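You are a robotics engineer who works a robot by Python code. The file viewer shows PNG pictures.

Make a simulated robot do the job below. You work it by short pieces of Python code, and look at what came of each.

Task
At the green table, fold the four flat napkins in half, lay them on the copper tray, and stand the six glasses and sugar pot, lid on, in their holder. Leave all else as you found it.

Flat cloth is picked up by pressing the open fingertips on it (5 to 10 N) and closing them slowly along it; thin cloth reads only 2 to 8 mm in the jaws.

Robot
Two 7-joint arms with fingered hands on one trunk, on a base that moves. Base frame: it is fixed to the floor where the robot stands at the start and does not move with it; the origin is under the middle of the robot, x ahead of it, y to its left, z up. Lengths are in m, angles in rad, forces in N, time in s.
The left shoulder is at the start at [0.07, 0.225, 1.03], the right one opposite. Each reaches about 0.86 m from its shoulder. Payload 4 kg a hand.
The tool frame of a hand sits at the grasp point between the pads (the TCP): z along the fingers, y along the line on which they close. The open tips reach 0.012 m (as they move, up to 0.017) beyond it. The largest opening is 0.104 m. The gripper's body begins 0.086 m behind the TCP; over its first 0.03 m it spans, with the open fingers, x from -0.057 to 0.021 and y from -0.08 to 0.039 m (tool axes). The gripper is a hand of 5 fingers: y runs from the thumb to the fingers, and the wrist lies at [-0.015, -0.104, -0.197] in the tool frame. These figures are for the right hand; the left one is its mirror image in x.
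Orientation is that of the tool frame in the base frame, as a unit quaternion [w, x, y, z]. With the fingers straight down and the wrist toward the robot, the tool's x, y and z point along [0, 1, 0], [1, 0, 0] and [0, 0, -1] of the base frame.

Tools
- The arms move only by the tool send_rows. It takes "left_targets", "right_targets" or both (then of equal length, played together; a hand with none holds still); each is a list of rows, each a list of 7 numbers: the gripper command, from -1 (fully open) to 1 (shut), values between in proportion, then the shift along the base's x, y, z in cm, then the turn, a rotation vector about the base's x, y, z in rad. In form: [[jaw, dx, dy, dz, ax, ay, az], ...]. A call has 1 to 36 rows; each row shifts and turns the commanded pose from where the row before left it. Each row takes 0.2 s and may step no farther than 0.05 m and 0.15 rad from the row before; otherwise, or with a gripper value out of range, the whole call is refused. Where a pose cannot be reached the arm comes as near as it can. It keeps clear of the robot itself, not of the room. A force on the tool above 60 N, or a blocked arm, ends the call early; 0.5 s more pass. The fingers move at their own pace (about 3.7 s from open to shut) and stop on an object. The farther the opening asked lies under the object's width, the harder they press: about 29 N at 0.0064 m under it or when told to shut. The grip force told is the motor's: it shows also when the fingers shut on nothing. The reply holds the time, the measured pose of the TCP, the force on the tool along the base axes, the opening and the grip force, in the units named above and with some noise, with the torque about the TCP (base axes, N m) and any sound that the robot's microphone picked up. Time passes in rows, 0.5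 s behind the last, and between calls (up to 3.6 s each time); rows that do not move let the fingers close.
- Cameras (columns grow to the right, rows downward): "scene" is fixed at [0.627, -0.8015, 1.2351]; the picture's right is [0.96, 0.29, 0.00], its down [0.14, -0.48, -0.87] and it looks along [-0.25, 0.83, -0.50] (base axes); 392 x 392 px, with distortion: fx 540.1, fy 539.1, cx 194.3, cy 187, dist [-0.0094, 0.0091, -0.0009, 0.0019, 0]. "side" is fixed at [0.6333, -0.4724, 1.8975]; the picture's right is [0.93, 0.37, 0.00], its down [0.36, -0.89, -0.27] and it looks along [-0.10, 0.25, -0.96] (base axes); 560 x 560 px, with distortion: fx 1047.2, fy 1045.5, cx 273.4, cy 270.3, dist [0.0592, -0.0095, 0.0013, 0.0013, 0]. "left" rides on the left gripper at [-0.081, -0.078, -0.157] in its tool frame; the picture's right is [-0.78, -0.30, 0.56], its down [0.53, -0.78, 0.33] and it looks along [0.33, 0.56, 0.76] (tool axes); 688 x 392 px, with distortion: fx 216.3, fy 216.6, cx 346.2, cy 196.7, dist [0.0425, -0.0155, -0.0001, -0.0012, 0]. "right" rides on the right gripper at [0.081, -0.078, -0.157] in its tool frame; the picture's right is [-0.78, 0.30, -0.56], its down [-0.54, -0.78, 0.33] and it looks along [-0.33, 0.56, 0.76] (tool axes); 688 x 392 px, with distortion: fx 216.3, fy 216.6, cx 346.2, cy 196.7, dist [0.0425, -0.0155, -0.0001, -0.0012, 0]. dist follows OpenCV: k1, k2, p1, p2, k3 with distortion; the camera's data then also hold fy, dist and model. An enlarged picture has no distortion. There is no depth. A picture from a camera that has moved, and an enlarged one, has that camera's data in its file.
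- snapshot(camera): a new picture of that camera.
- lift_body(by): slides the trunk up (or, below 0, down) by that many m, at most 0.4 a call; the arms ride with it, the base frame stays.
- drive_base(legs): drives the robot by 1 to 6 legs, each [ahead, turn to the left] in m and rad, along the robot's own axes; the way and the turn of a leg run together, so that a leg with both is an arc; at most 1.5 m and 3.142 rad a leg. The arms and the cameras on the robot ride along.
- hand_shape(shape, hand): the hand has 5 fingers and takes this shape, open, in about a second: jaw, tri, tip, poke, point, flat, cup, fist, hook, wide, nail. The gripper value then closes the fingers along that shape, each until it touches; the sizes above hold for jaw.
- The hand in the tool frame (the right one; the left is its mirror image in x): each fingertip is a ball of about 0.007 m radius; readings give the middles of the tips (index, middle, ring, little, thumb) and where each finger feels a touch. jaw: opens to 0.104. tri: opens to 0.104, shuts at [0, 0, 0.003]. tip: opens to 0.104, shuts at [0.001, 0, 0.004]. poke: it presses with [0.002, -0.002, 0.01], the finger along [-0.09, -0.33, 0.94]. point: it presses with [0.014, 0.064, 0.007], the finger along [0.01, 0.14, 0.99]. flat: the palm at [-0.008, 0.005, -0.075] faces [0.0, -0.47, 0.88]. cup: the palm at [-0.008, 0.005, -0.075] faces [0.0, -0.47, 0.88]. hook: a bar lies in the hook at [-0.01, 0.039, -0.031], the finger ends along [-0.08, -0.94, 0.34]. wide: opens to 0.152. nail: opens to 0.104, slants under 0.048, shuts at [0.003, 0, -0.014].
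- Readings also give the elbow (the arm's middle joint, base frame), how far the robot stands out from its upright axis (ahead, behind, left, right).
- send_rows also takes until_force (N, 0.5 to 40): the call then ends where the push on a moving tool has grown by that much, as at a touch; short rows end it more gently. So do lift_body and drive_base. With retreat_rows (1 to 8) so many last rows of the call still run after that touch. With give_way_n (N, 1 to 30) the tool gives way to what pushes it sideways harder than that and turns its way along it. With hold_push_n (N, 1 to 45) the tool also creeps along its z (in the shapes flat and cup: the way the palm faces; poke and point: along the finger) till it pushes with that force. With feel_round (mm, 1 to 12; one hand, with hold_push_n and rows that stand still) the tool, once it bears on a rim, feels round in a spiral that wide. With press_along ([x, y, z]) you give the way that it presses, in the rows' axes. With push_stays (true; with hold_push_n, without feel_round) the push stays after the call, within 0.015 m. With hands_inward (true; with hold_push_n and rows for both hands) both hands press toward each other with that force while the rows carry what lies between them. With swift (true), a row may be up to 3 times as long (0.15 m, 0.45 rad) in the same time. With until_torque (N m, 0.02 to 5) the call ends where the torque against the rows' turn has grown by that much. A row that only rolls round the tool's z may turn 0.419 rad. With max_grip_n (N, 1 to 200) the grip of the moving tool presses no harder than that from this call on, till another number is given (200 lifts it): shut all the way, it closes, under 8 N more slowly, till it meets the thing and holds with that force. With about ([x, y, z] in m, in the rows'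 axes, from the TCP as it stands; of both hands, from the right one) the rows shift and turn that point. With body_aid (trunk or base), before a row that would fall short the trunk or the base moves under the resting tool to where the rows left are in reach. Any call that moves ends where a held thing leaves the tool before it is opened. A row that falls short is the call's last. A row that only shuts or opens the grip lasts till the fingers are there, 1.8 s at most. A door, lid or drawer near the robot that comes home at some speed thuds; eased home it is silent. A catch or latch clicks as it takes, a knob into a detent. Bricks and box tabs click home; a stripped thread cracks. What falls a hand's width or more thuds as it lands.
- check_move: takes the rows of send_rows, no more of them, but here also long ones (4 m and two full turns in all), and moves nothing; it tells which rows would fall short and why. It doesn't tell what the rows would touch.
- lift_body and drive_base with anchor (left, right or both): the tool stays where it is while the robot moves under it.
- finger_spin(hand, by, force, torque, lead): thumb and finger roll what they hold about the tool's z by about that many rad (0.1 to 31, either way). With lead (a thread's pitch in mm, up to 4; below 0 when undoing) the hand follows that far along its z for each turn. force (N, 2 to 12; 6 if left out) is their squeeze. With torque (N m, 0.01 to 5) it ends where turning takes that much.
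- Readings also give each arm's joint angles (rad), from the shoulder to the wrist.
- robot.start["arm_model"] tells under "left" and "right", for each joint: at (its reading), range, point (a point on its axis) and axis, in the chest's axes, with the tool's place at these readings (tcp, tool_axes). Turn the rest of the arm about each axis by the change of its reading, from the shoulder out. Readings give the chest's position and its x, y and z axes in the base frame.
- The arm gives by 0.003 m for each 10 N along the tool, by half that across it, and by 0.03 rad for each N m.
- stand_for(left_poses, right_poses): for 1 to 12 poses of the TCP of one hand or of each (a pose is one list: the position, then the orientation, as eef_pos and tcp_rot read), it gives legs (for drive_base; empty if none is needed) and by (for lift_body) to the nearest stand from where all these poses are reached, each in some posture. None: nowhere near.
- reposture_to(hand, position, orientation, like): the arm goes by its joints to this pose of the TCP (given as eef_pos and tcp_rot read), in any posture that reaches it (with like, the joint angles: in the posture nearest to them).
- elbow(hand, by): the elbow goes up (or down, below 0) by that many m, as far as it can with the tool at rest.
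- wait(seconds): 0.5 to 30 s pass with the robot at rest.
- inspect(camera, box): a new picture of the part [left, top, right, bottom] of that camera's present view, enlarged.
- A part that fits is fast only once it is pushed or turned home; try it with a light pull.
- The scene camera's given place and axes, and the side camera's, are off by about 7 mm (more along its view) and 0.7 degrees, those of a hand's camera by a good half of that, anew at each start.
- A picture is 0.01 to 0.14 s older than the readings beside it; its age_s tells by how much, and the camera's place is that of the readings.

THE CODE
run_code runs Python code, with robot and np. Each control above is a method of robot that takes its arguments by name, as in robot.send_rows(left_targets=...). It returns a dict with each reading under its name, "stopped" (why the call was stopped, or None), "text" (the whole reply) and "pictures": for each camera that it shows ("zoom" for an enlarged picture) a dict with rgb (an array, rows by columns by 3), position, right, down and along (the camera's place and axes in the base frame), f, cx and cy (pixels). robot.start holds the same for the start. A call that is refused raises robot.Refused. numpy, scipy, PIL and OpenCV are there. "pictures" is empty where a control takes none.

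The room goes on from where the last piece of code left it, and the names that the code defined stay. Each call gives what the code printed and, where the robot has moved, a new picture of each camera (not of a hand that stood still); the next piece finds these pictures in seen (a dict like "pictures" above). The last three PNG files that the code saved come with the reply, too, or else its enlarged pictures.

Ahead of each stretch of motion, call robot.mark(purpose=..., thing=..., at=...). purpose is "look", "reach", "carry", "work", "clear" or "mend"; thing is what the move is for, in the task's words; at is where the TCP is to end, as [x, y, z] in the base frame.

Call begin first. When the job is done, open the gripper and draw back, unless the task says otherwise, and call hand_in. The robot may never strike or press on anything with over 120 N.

Request:
begin()

```text
The code runs in /workdir/runs/start0.
time_s: 0.0
left_eef_pos: [0.6078, -0.0578, 1.0005]
left_tcp_rot: [-0.001, 0.707, 0.707, -0.001]
left_contact_force: [0.0, 0.0, 0.0]
left_moment: [0.0, 0.0, 0.0]
left_gripper_width: 0.1037
left_grip_force: 0.3
left_shape: jaw
left_fingertips: [[-0.0055, 0.0578, 0.0031], [0.0102, 0.0588, 0.004], [0.0277, 0.0601, 0.0002], [0.0432, 0.0572, -0.0189], [-0.0002, -0.0591, 0.0022]]
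left_joint angles: [1.695, 0.059, -1.218, 1.295, 0.981, -1.698, 1.103]
left_elbow: [0.397, 0.226, 1.078]
right_eef_pos: [0.3502, -0.3756, 0.9992]
right_tcp_rot: [0.0, 0.707, 0.707, 0.0]
right_contact_force: [0.0, 0.0, 0.0]
right_moment: [0.0, 0.0, 0.0]
right_gripper_width: 0.1037
right_grip_force: 0.0
right_shape: jaw
right_fingertips: [[0.0064, 0.058, 0.0033], [-0.0106, 0.0581, 0.0041], [-0.0274, 0.059, -0.0003], [-0.0432, 0.0571, -0.0193], [0.0002, -0.059, 0.0021]]
right_joint angles: [0.688, 2.307, -0.403, 2.328, 1.995, -0.871, 0.429]
right_elbow: [-0.053, -0.475, 1.209]
trunk travel left (down, up): [-0.525, 0.415]
robot x, y, heading: [0.0008, -0.0002, 0.002]
stands out: [0.68, 0.27, 0.31, 0.55]
chest position: [0.0001, -0.0002, 1.0352]
chest axes: [[1.0, 0.0, -0.0001], [0.0, 1.0, 0.0002], [0.0001, -0.0002, 1.0]]
at 0 s; pictures: scene, right, left, side
```

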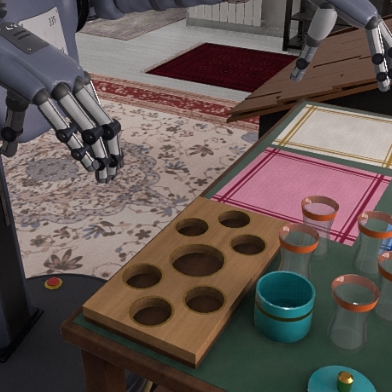

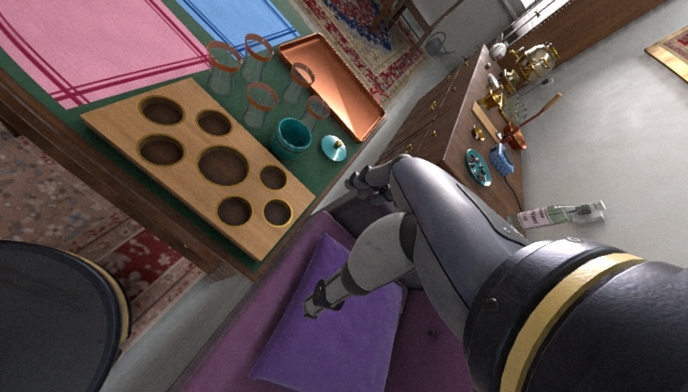

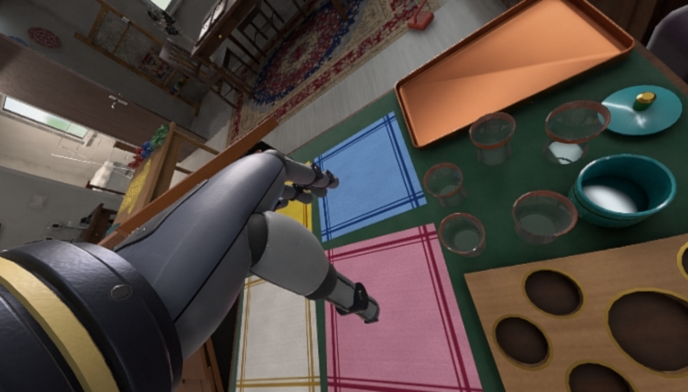

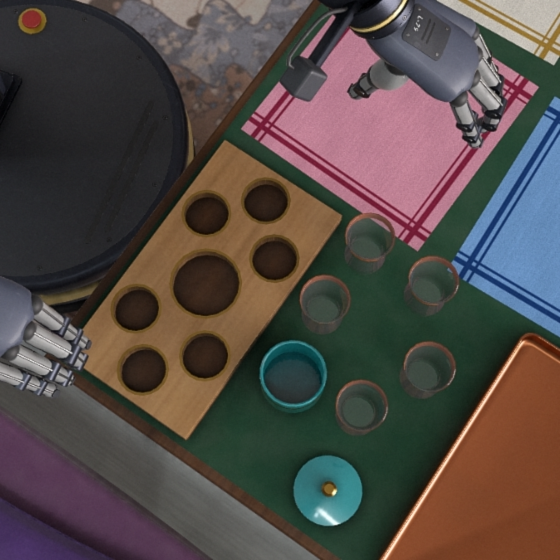

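```python
import numpy as np, cv2, json
from PIL import Image
print(robot.start.keys())
print(robot.start['text'] if 'text' in robot.start else '')
for k,v in robot.start['pictures'].items():
    print(k,{a:(b if a!='rgb' else b.shape) for a,b in v.items()})
print(robot.start['arm_model'])
import os
print(os.getcwd(), os.listdir('.'))
for k,v in robot.start['pictures'].items():
    im=Image.fromarray(v['rgb']); s=2 if k in('left','right','side') else 3
    im.resize((im.width*s,im.height*s),Image.LANCZOS).save(f'start_{k}.png')
```

```text
dict_keys(['stopped', 'text', 'time_s', 'left_eef_pos', 'left_tcp_rot', 'left_contact_force', 'left_moment', 'left_gripper_width', 'left_grip_force', 'left_shape', 'left_fingertips', 'left_joint angles', 'left_elbow', 'right_eef_pos', 'right_tcp_rot', 'right_contact_force', 'right_moment', 'right_gripper_width', 'right_grip_force', 'right_shape', 'right_fingertips', 'right_joint angles', 'right_elbow', 'trunk travel left (down, up)', 'robot x, y, heading', 'stands out', 'chest position', 'chest axes', 'pictures', 'arm_model'])
time_s: 0.0
left_eef_pos: [0.6078, -0.0578, 1.0005]
left_tcp_rot: [-0.001, 0.707, 0.707, -0.001]
left_contact_force: [0.0, 0.0, 0.0]
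left_moment: [0.0, 0.0, 0.0]
left_gripper_width: 0.1037
left_grip_force: 0.3
left_shape: jaw
left_fingertips: [[-0.0055, 0.0578, 0.0031], [0.0102, 0.0588, 0.004], [0.0277, 0.0601, 0.0002], [0.0432, 0.0572, -0.0189], [-0.0002, -0.0591, 0.0022]]
left_joint angles: [1.695, 0.059, -1.218, 1.295, 0.981, -1.698, 1.103]
left_elbow: [0.397, 0.226, 1.078]
right_eef_pos: [0.3502, -0.3756, 0.9992]
right_tcp_rot: [0.0, 0.707, 0.707, 0.0]
right_contact_force: [0.0, 0.0, 0.0]
right_moment: [0.0, 0.0, 0.0]
right_gripper_width: 0.1037
right_grip_force: 0.0
right_shape: jaw
right_fingertips: [[0.0064, 0.058, 0.0033], [-0.0106, 0.0581, 0.0041], [-0.0274, 0.059, -0.0003], [-0.0432, 0.0571, -0.0193], [0.0002, -0.059, 0.0021]]
right_joint angles: [0.688, 2.307, -0.403, 2.328, 1.995, -0.871, 0.429]
right_elbow: [-0.053, -0.475, 1.209]
trunk travel left (down, up): [-0.525, 0.415]
robot x, y, heading: [0.0008, -0.0002, 0.002]
stands out: [0.68, 0.27, 0.31, 0.55]
chest position: [0.0001, -0.0002, 1.0352]
chest axes: [[1.0, 0.0, -0.0001], [0.0, 1.0, 0.0002], [0.0001, -0.0002, 1.0]]
scene {'position': array([ 0.627 , -0.8015,  1.2351]), 'right': array([0.9578, 0.2874, 0.    ]), 'down': array([ 0.1433, -0.4774, -0.8669]), 'along': array([-0.2492,  0.8303, -0.4985]), 'f': 540.1, 'cx': 194.3, 'cy': 187.0, 'fy': 539.1, 'dist': array([-0.0094,  0.0091, -0.0009,  0.0019,  0.    ]), 'model': 'radial', 'age_s': 0.113, 'rgb': (392, 392, 3)}
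right {'position': array([ 0.272 , -0.2946,  1.1558]), 'right': array([ 0.2971, -0.7763,  0.556 ]), 'down': array([-0.7771, -0.5349, -0.3317]), 'along': array([ 0.5549, -0.3335, -0.7621]), 'f': 216.3, 'cx': 346.2, 'cy': 196.7, 'fy': 216.6, 'dist': array([ 0.0425, -0.0155, -0.0001, -0.0012,  0.    ]), 'model': 'radial', 'age_s': 0.124, 'rgb': (392, 688, 3)}
left {'position': array([ 0.5294, -0.1396,  1.1567]), 'right': array([-0.2969, -0.7759, -0.5566]), 'down': array([-0.778 ,  0.5346, -0.33  ]), 'along': array([ 0.5536,  0.3351, -0.7624]), 'f': 216.3, 'cx': 346.2, 'cy': 196.7, 'fy': 216.6, 'dist': array([ 0.0425, -0.0155, -0.0001, -0.0012,  0.    ]), 'model': 'radial', 'age_s': 0.103, 'rgb': (392, 688, 3)}
side {'position': array([ 0.6333, -0.4724,  1.8975]), 'right': array([0.928 , 0.3726, 0.    ]), 'down': array([ 0.3592, -0.8947, -0.2656]), 'along': array([-0.099 ,  0.2465, -0.9641]), 'f': 1047.2, 'cx': 273.4, 'cy': 270.3, 'fy': 1045.5, 'dist': array([ 0.0592, -0.0095,  0.0013,  0.0013,  0.    ]), 'model': 'radial', 'age_s': 0.108, 'rgb': (560, 560, 3)}
{'left': {'at': [1.69524, 0.05847, -1.21911, 1.29434, 0.98122, -1.69751, 1.10375], 'range': [[-1.15192, 2.96706], [-0.40143, 2.56563], [-2.56563, 2.56563], [0.03491, 2.51327], [-2.86234, 2.86234], [-2.00713, 2.00713], [-3.00197, 3.00197]], 'point': [[0.0699, 0.1552, -0.0049], [0.0699, 0.2252, -0.005], [0.1679, 0.231, 0.0073], [0.397, 0.2257, 0.0429], [0.4439, 0.1441, 0.0801], [0.5033, -0.0425, 0.1579], [0.5363, -0.0425, 0.114]], 'axis': [[0.0, -1.0, 0.0002], [-0.1242, 0.0002, 0.9923], [-0.9906, -0.0585, -0.124], [0.1366, -0.3441, -0.9289], [-0.2816, 0.8856, -0.3695], [-0.7135, -0.4507, -0.5365], [-0.6009, -0.0003, 0.7994]], 'slides': [False, False, False, False, False, False, False], 'tcp': [0.6075, -0.0575, -0.0394],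 'tool_axes': [[-0.0006, 1.0, 0.0], [1.0, 0.0006, -0.0012], [-0.0012, 0.0, -1.0]]}, 'right': {'at': [0.68818, 2.30715, -0.40282, 2.32897, 1.99474, -0.87162, 0.42848], 'range': [[-1.15192, 2.96706], [-0.40143, 2.56563], [-2.56563, 2.56563], [0.03491, 2.51327], [-2.86234, 2.86234], [-2.00713, 2.00713], [-3.00197, 3.00197]], 'point': [[0.0699, -0.1548, -0.0049], [0.0699, -0.2248, -0.0049], [0.0276, -0.2982, 0.0465], [-0.053, -0.4746, 0.1735], [0.0466, -0.4574, 0.1766], [0.2455, -0.3903, 0.1565], [0.2786, -0.3903, 0.1126]], 'axis': [[0.0, -1.0, 0.0002], [-0.7723, -0.0001, -0.6353], [-0.4266, -0.7408, 0.5188], [-0.1303, 0.618, 0.7753], [0.9432, 0.3183, -0.0951], [0.3321, -0.9095, 0.2502], [0.6017, 0.0, -0.7987]], 'slides': [False, False, False, False, False, False, False], 'tcp': [0.3499, -0.3753, -0.0407], 'tool_axes': [[-0.0003, 1.0, -0.0002], [1.0, 0.0003, -0.0001], [-0.0001, -0.0002, -1.0]]}}
/workdir/runs/start0 ['now.json', '.link', '.new', '.mark', '.shown', 'printed.txt', 'pics']
at 0 s; pictures: start_right.png, start_left.png, start_side.png
```

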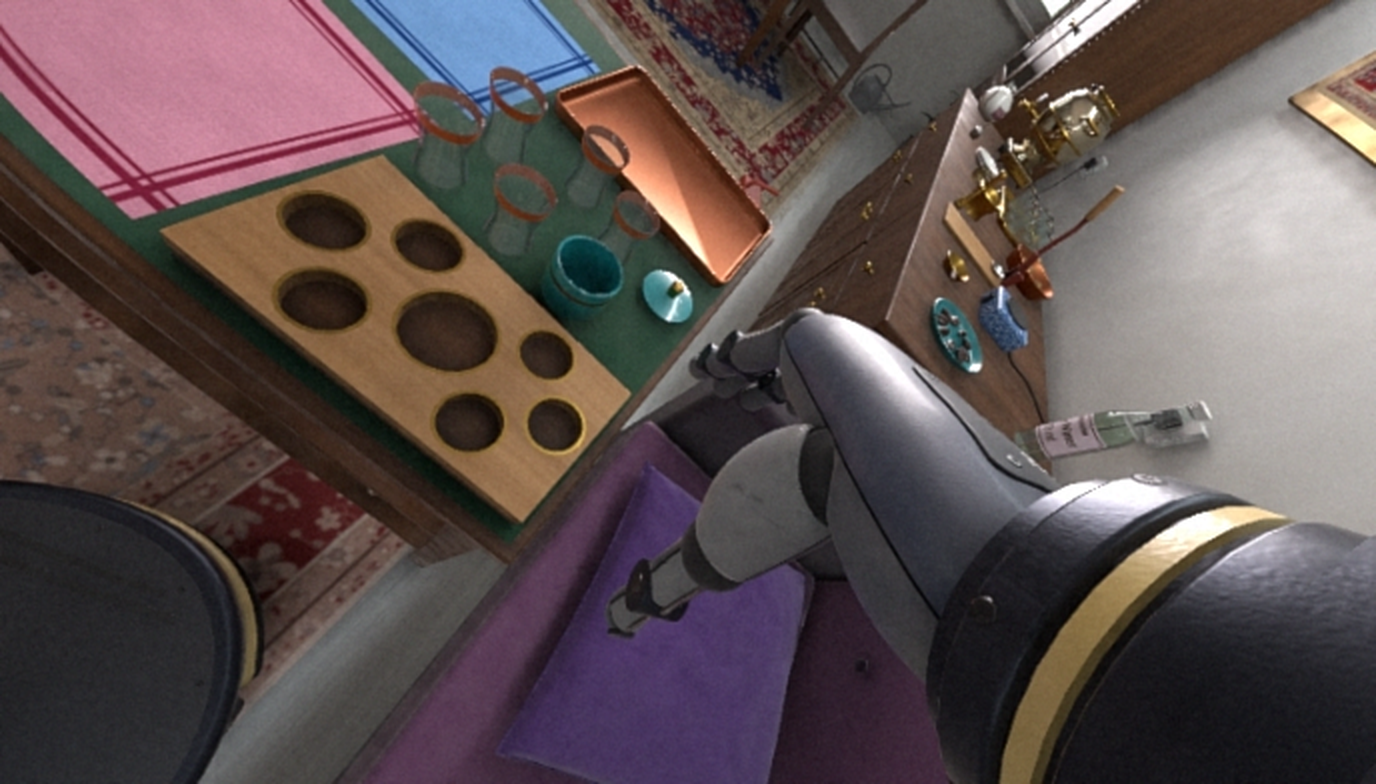

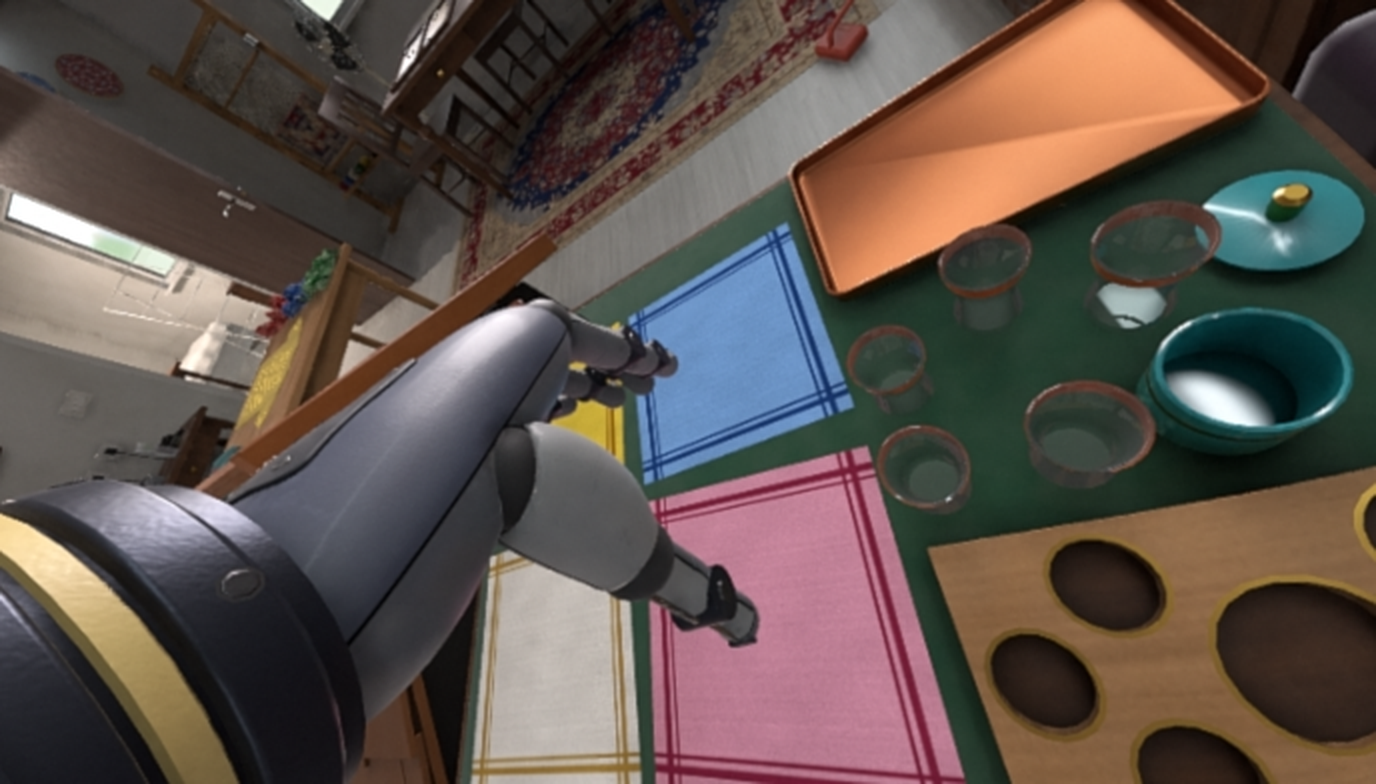

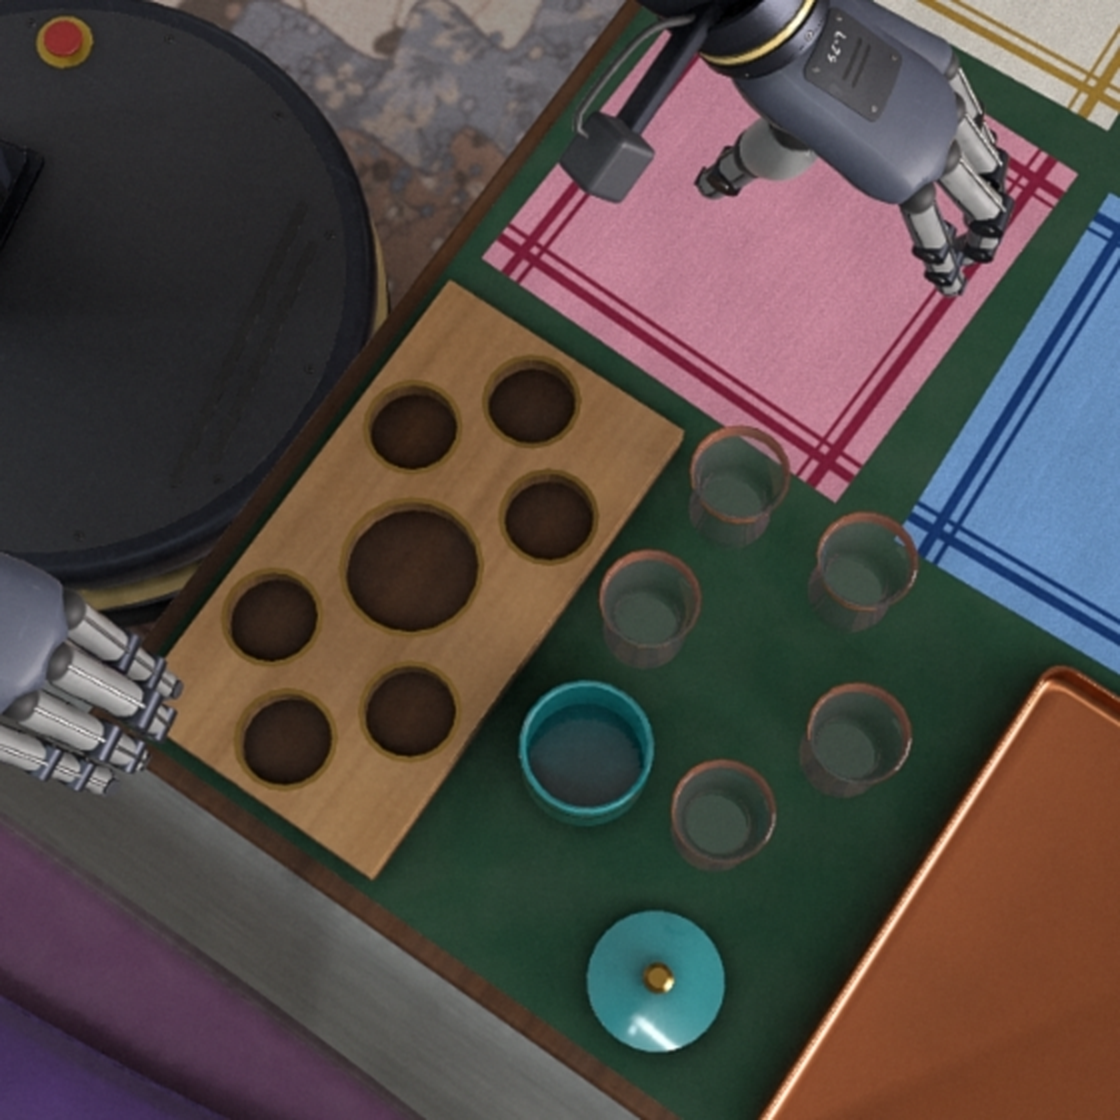

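```python
r=robot.inspect(camera='right',box=[420,20,620,240])
z=r['pictures']['zoom']; print({a:(b if a!='rgb' else b.shape) for a,b in z.items()}); print(r['text'])
Image.fromarray(z['rgb']).save('z1.png')
r=robot.inspect(camera='left',box=[0,0,280,260])
Image.fromarray(r['pictures']['zoom']['rgb']).save('z2.png')
r=robot.inspect(camera='scene',box=[0,0,392,392])
Image.fromarray(r['pictures']['zoom']['rgb']).save('z3.png')
print(open('now.json').read()[:1000]); print(os.listdir('pics'))
```

```text
{'position': array([ 0.272 , -0.2946,  1.1558]), 'right': array([ 0.2971, -0.7763,  0.556 ]), 'down': array([-0.7771, -0.5349, -0.3317]), 'along': array([ 0.5549, -0.3335, -0.7621]), 'f': 388.0, 'cx': 36.7, 'cy': 311.4, 'age_s': 0.124, 'rgb': (389, 688, 3)}
1.79 times; it has an f, cx and cy of its own
{"scene": "pics/001_scene", "right": "pics/001_right", "left": "pics/001_left", "side": "pics/001_side"}
['001_scene.png', '001_right.png', '004_zoom.png', '000_scene.png', '003_zoom.json', '000_left.json', '001_right.json', '000_left.png', '002_zoom.json', '000_scene.json', '001_side.png', '001_side.json', '000_right.png', '001_left.png', '001_left.json', '004_zoom.json', '000_side.json', '003_zoom.png', '002_zoom.png', '001_scene.json', '000_right.json', '000_side.png']
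at 0 s; pictures: z1.png, z2.png, z3.png
```

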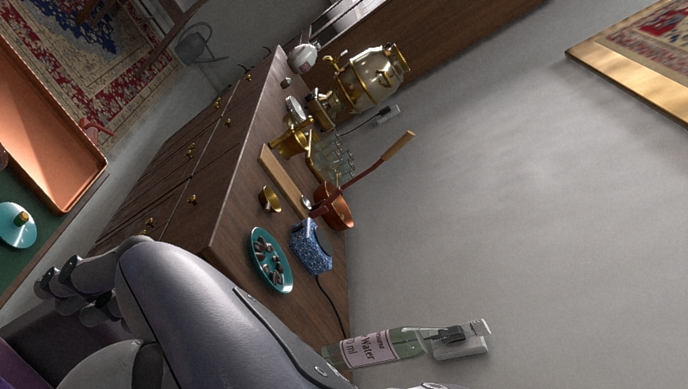

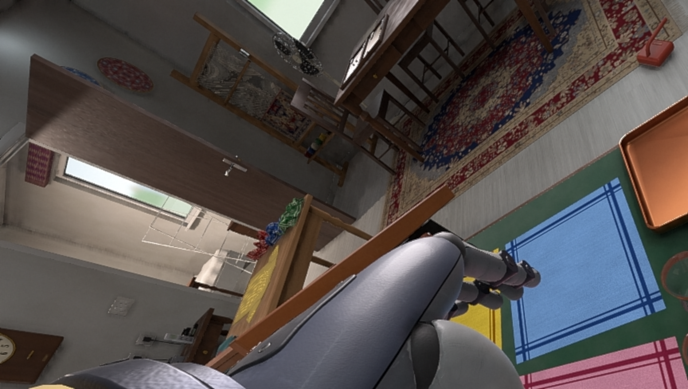

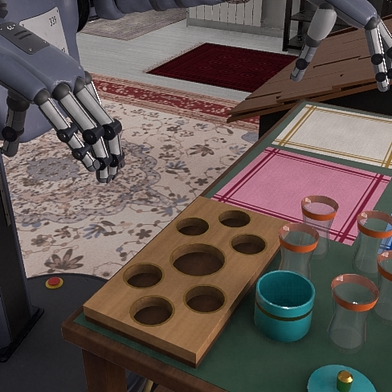

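```python
def zoom(cam,box,name=None,scale=1):
    r=robot.inspect(camera=cam,box=list(box)); z=r['pictures']['zoom']
    if name:
        im=Image.fromarray(z['rgb'])
        if scale!=1: im=im.resize((int(im.width*scale),int(im.height*scale)),Image.LANCZOS)
        im.save(name)
    return z
z1=zoom('side',[240,190,480,450],'z1.png',2)
z2=zoom('scene',[240,180,392,392],'z2.png',2.5)
z3=zoom('left',[410,70,688,270],'z3.png',2)
```

```text
at 0 s; pictures: z1.png, z2.png, z3.png
```

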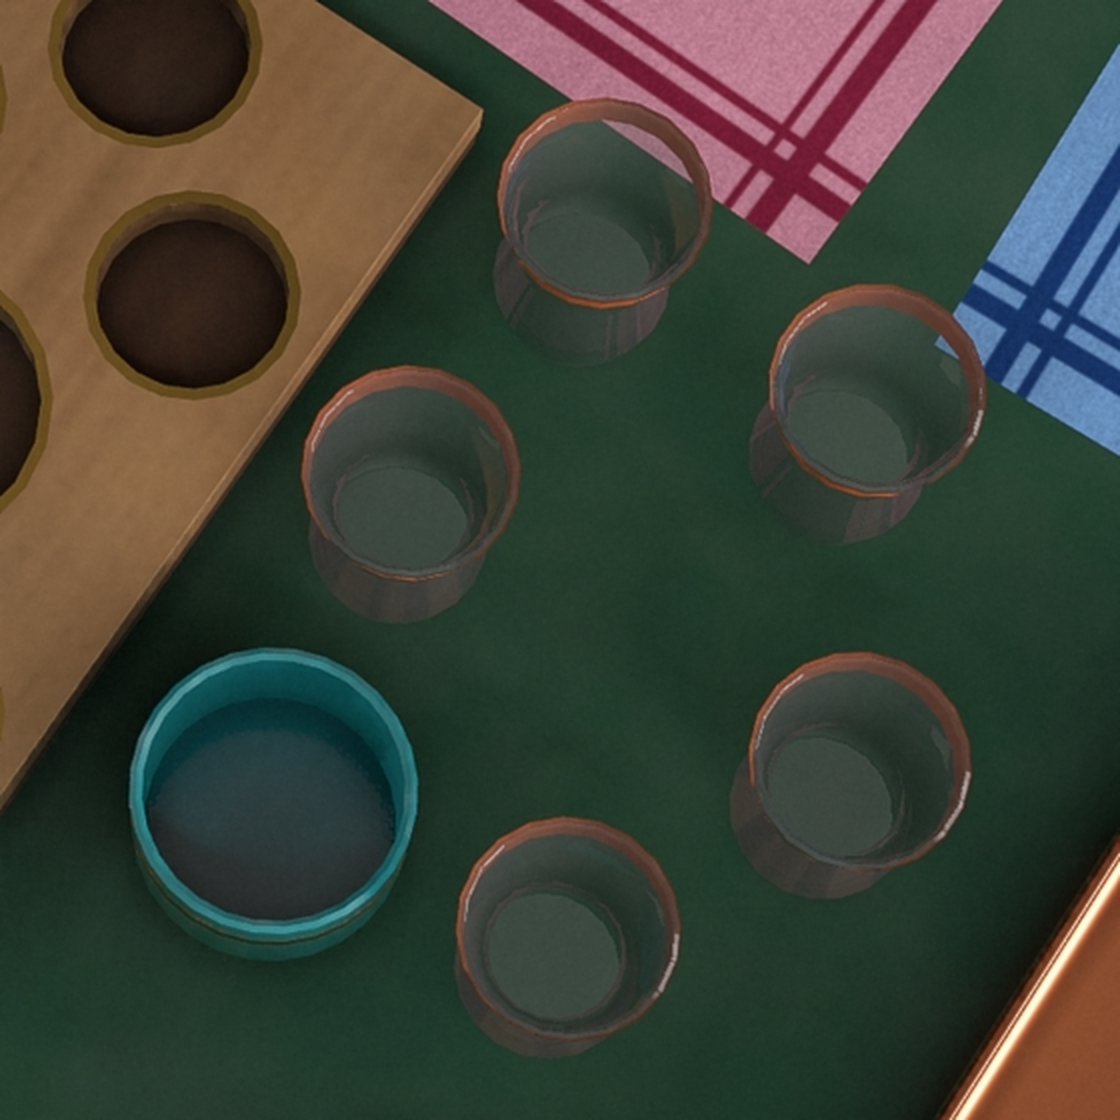

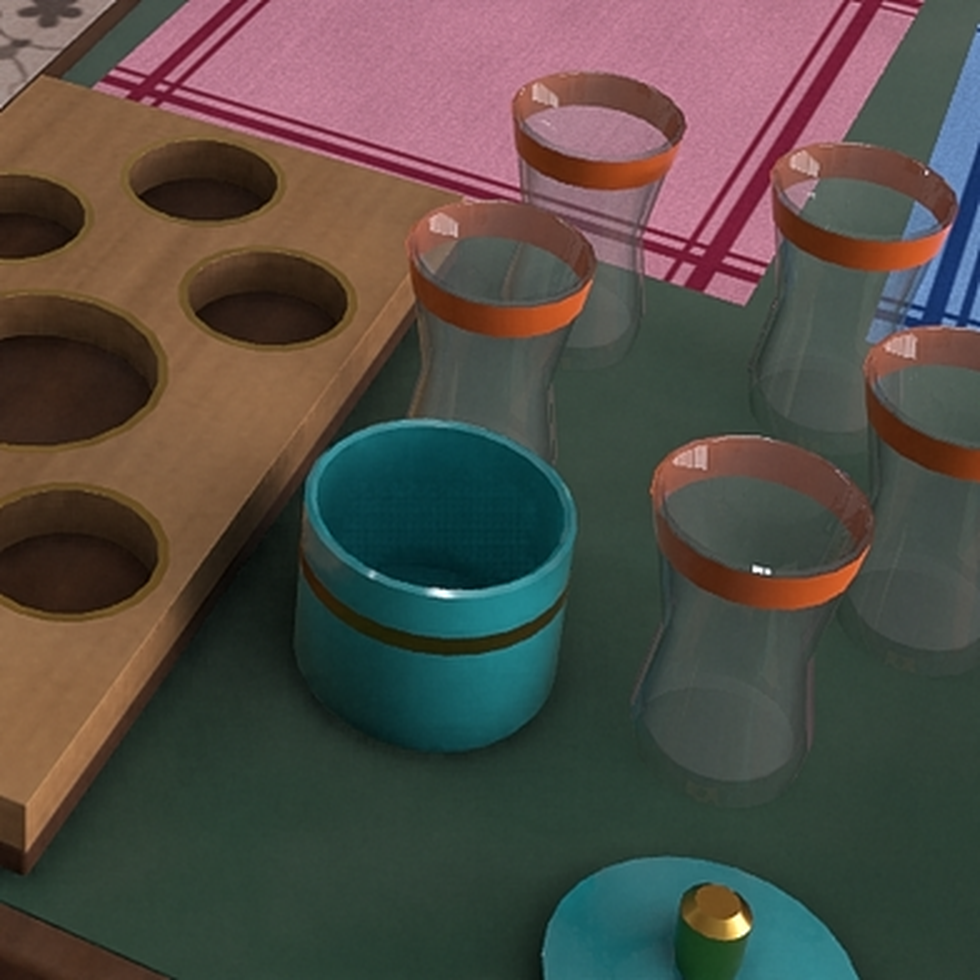

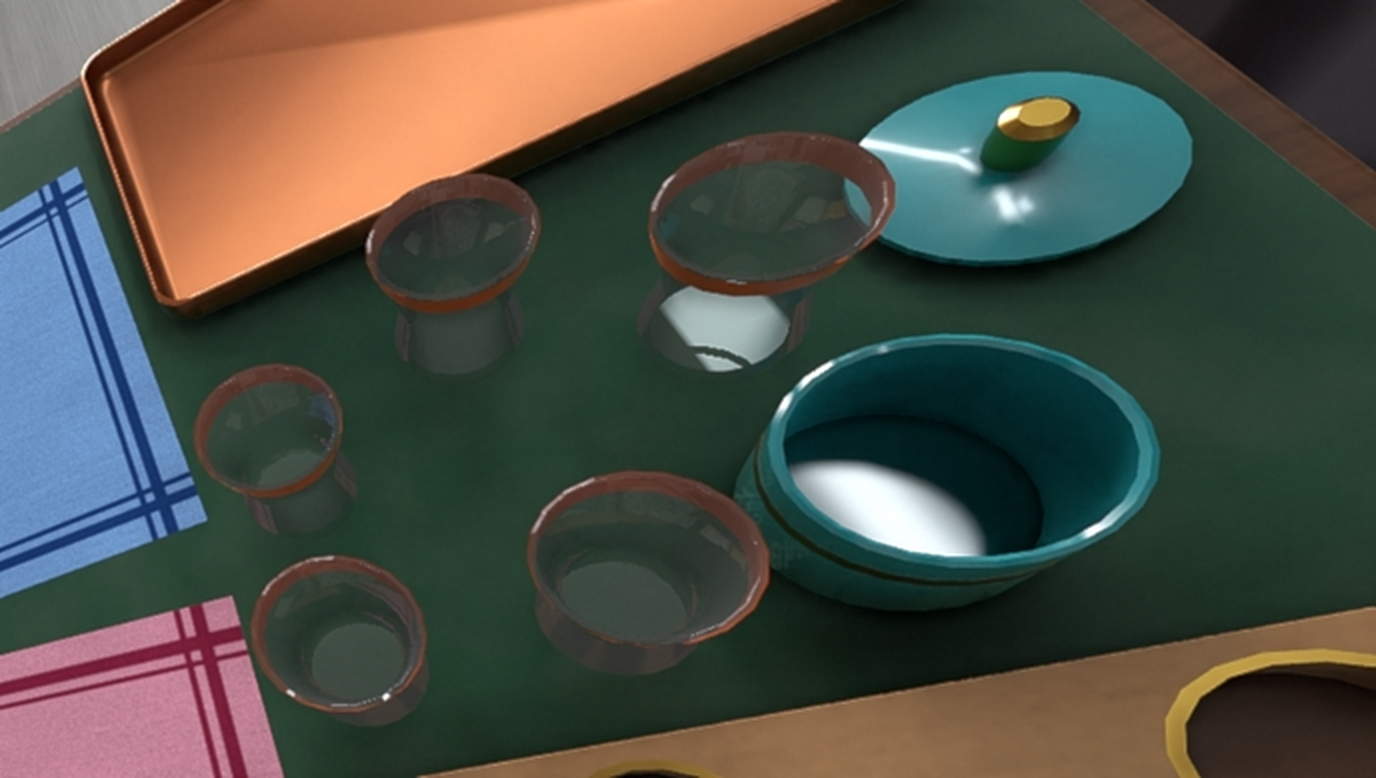

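```python
z1=zoom('right',[450,30,590,130],'z1.png',2)
z2=zoom('right',[450,110,620,240],'z2.png',2)
z3=zoom('left',[90,0,280,110],'z3.png',2)
```

```text
at 0 s; pictures: z1.png, z2.png, z3.png
```

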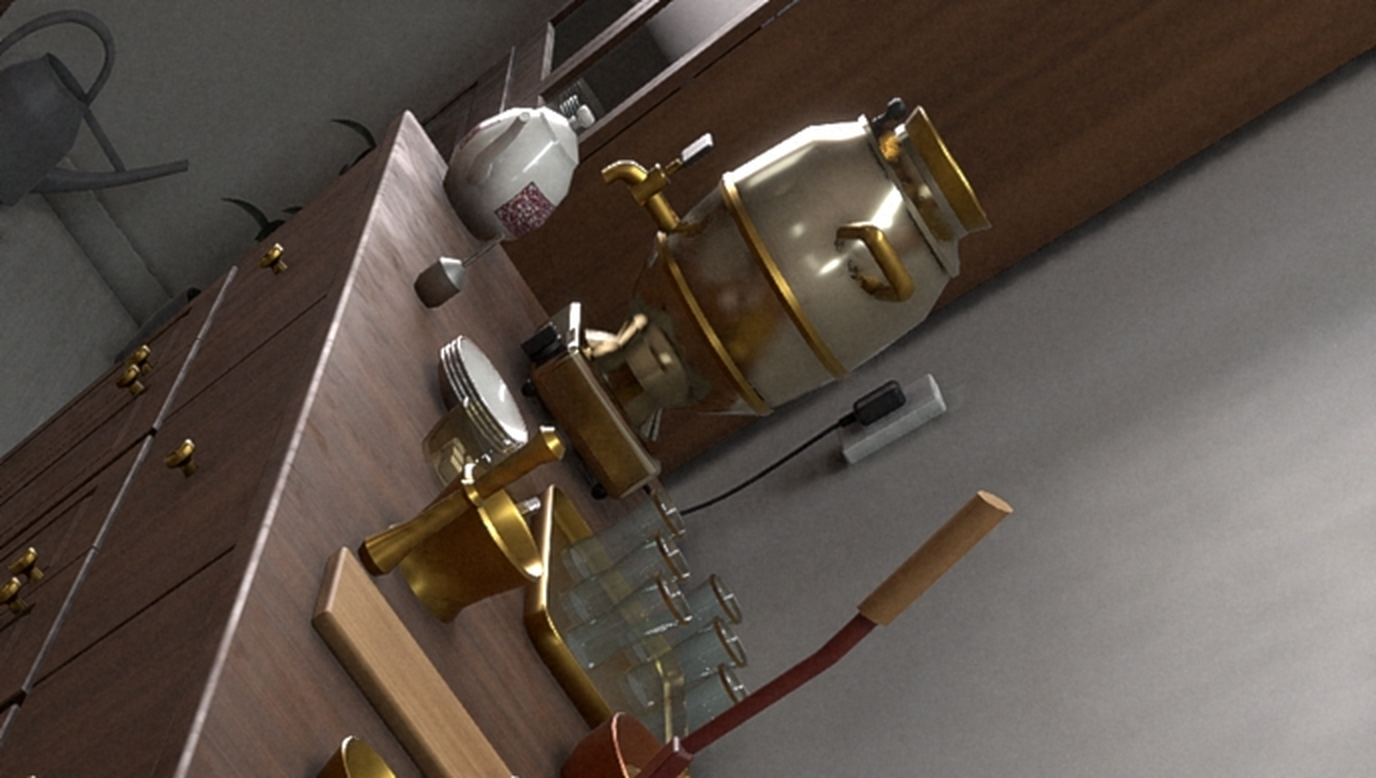

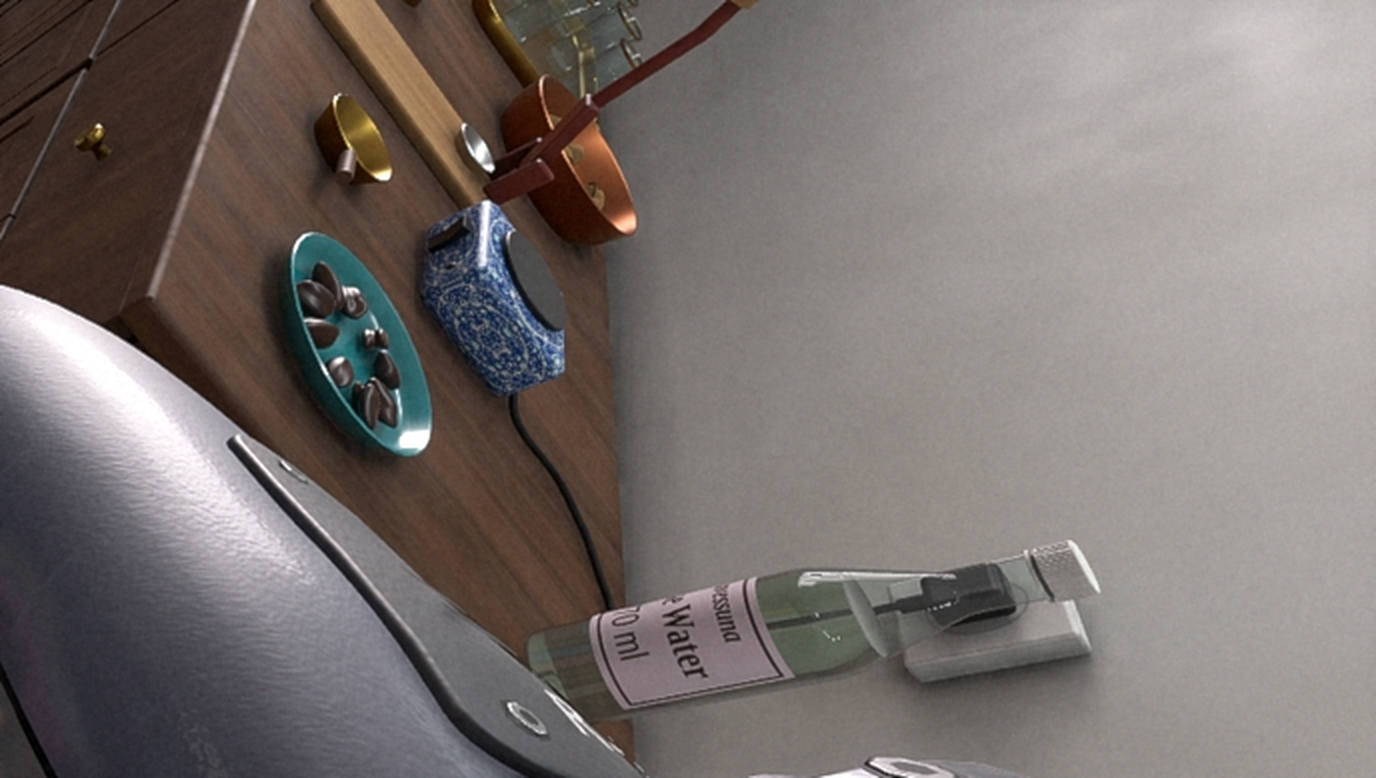

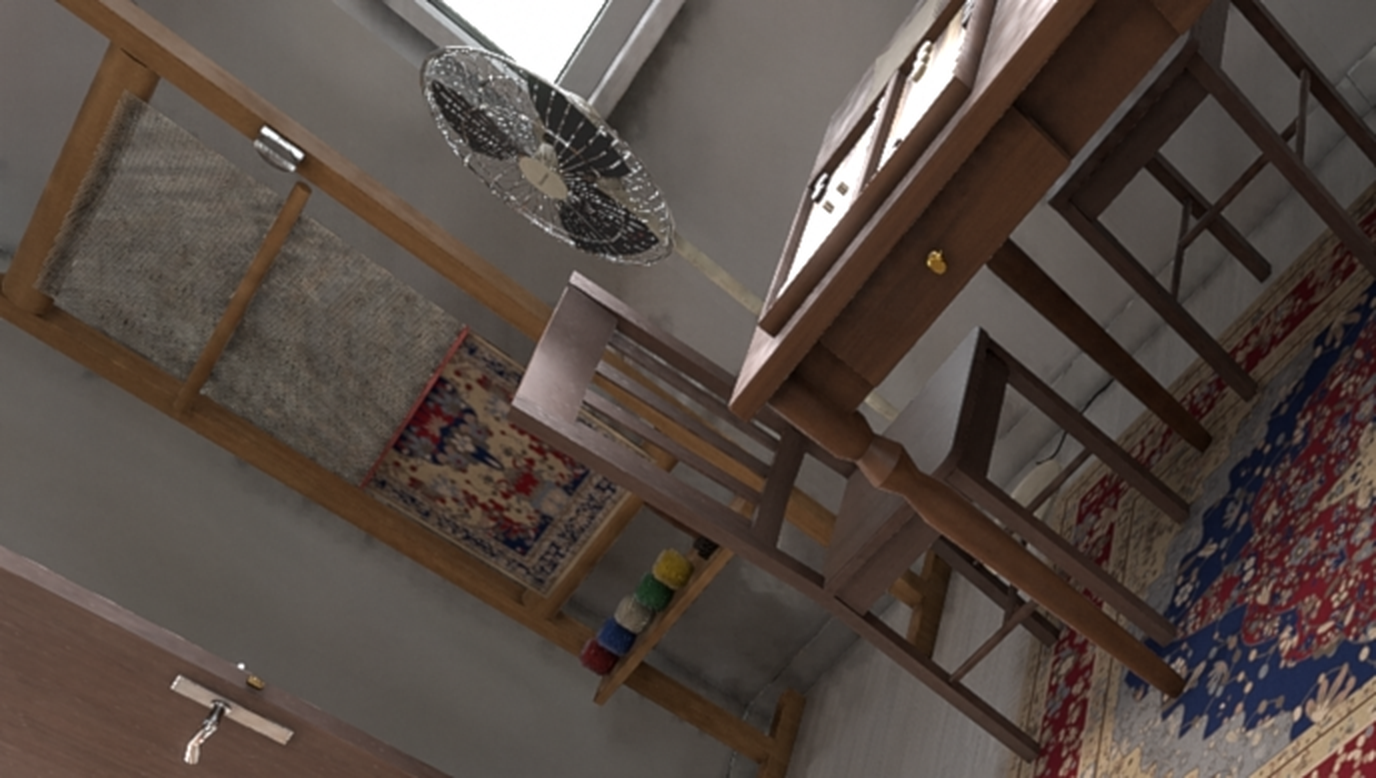

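```python
lib='''
import numpy as np, cv2
from PIL import Image, ImageDraw
from scipy.spatial.transform import Rotation as Rot
from scipy.optimize import least_squares
def camR(c): return np.array([c['right'],c['down'],c['along']],float)
def camK(c): return np.array([[c['f'],0,c['cx']],[0,c.get('fy',c['f']),c['cy']],[0,0,1.]])
def camD(c): return np.array(c.get('dist',np.zeros(5)),float)
def proj(c,P):
    P=np.atleast_2d(np.array(P,float)); X=(P-np.array(c['position']))@camR(c).T
    x=X[:,0]/X[:,2]; y=X[:,1]/X[:,2]; k1,k2,p1,p2,k3=camD(c); r2=x*x+y*y
    s=1+k1*r2+k2*r2*r2+k3*r2**3
    xd=x*s+2*p1*x*y+p2*(r2+2*x*x); yd=y*s+p1*(r2+2*y*y)+2*p2*x*y
    K=camK(c); return np.stack([K[0,0]*xd+K[0,2],K[1,1]*yd+K[1,2]],1)
def ray(c,uv):
    uv=np.atleast_2d(np.array(uv,float))
    n=cv2.undistortPointsIter(uv.reshape(-1,1,2),camK(c),camD(c),None,None,(3,100,1e-9)).reshape(-1,2)
    d=np.c_[n,np.ones(len(n))]@camR(c); return d/np.linalg.norm(d,axis=1,keepdims=True)
def onz(c,uv,z):
    d=ray(c,uv); p=np.array(c['position']); return p+d*((z-p[2])/d[:,2])[:,None]
def tri(obs):
    A=np.zeros((3,3)); b=np.zeros(3)
    for c,uv in obs:
        d=ray(c,uv)[0]; M=np.eye(3)-np.outer(d,d); A+=M; b+=M@np.array(c['position'])
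    P=np.linalg.solve(A,b)
    return P,[float(np.linalg.norm(np.cross(P-np.array(c['position']),ray(c,uv)[0]))) for c,uv in obs]
def ortho(c,z,xr,yr,res=0.001):
    # top view: up = +x, left = +y
    xs=np.arange(xr[1],xr[0],-res); ys=np.arange(yr[1],yr[0],-res)
    X,Y=np.meshgrid(xs,ys,indexing='ij'); P=np.stack([X.ravel(),Y.ravel(),np.full(X.size,z)],1)
    uv=proj(c,P); Q=(P-np.array(c['position']))@camR(c).T
    bad=(Q[:,2]<0.01)|((Q[:,0]**2+Q[:,1]**2)>(Q[:,2]*2.0)**2); uv[bad]=-10
    return cv2.remap(c['rgb'],uv[:,0].reshape(X.shape).astype('f4'),uv[:,1].reshape(X.shape).astype('f4'),cv2.INTER_CUBIC)
def grid(img,xr,yr,res,step=0.05):
    im=Image.fromarray(img); d=ImageDraw.Draw(im,'RGBA')
    for x in np.arange(np.ceil(xr[0]/step)*step,xr[1],step):
        v=(xr[1]-x)/res; d.line([(0,v),(im.width,v)],fill=(255,255,255,70)); d.text((2,v),'%.2f'%x,fill=(255,255,0,255))
    for y in np.arange(np.ceil(yr[0]/step)*step,yr[1],step):
        u=(yr[1]-y)/res; d.line([(u,0),(u,im.height)],fill=(255,255,255,70)); d.text((u+2,2),'%.2f'%y,fill=(255,255,0,255))
    return im
'''
open('lib.py','w').write(lib); exec(lib)
S=robot.start['pictures']
np.set_printoptions(precision=4,suppress=True,linewidth=160)
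pts={'pink_far_right':dict(side=(417.5,250.5),left=(433.5,223),scene=(353,245.5)),
'pink_near_right':dict(side=(241,129),right=(66,109)),
'blue_near_right':dict(side=(451.5,261.5),left=(427,203.5)),
'holder_far_left':dict(side=(341.5,215),left=(464,273.5),right=(191.5,77.5)),
'holder_near_left':dict(side=(225.5,140),right=(80,115.5),scene=(198,196)),
'holder_far_right':dict(side=(186,439),right=(315,196.5),scene=(195,353)),
'hole_big':dict(side=(206,283),right=(223,165.5),scene=(198,260)),
'pink_far_left':dict(side=(538.5,87)),
'g1':dict(side=(370,237),right=(223.5,55),left=(461.5,233),scene=(319.5,207)),
'g2':dict(side=(433,281),right=(259,46.5),left=(443,179)),
'g3':dict(side=(325,300),right=(262.5,95),left=(545,212),scene=(299,235)),
'knob':dict(side=(329,489),right=(339,143),left=(646,96.5),scene=(345.5,375)),
}
for k,v in pts.items():
    if len(v)>1:
        P,e=tri([(S[c],uv) for c,uv in v.items()]); print(k,P,np.array(e)*1000)
```

```text
pink_far_right [ 0.6623 -0.1022  0.7563] [5.1317 2.9781 3.4225]
pink_near_right [ 0.4177 -0.0371  0.7569] [1.9839 1.9839]
blue_near_right [ 0.6938 -0.1103  0.7825] [6.5011 6.5011]
holder_far_left [ 0.5664 -0.1038  0.7841] [3.942  3.0054 1.7963]
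holder_near_left [ 0.4114 -0.0642  0.7768] [2.9034 2.2043 0.9008]
holder_far_right [ 0.503  -0.3933  0.7773] [1.6221 0.8946 2.0576]
hole_big [ 0.4571 -0.2274  0.7745] [2.9999 1.0362 2.8808]
g1 [ 0.6076 -0.1311  0.832 ] [3.9852 1.8827 4.3491 2.9725]
g2 [ 0.6838 -0.1531  0.8372] [3.0546 3.1831 4.6854]
g3 [ 0.5877 -0.2149  0.836 ] [4.1713 3.419  5.9446 4.1201]
knob [ 0.6615 -0.3891  0.7922] [3.3824 4.6343 5.792  3.6941]
at 0 s; pictures: none, as the robot has not moved
```

```python
xr=(0.25,1.15); yr=(-0.65,0.65); res=0.001
for c in ['left','right','scene']:
    grid(ortho(S[c],0.755,xr,yr,res),xr,yr,res,0.1).save(f'o_{c}.png')
```

```text
at 0 s; pictures: o_left.png, o_right.png, o_scene.png
```

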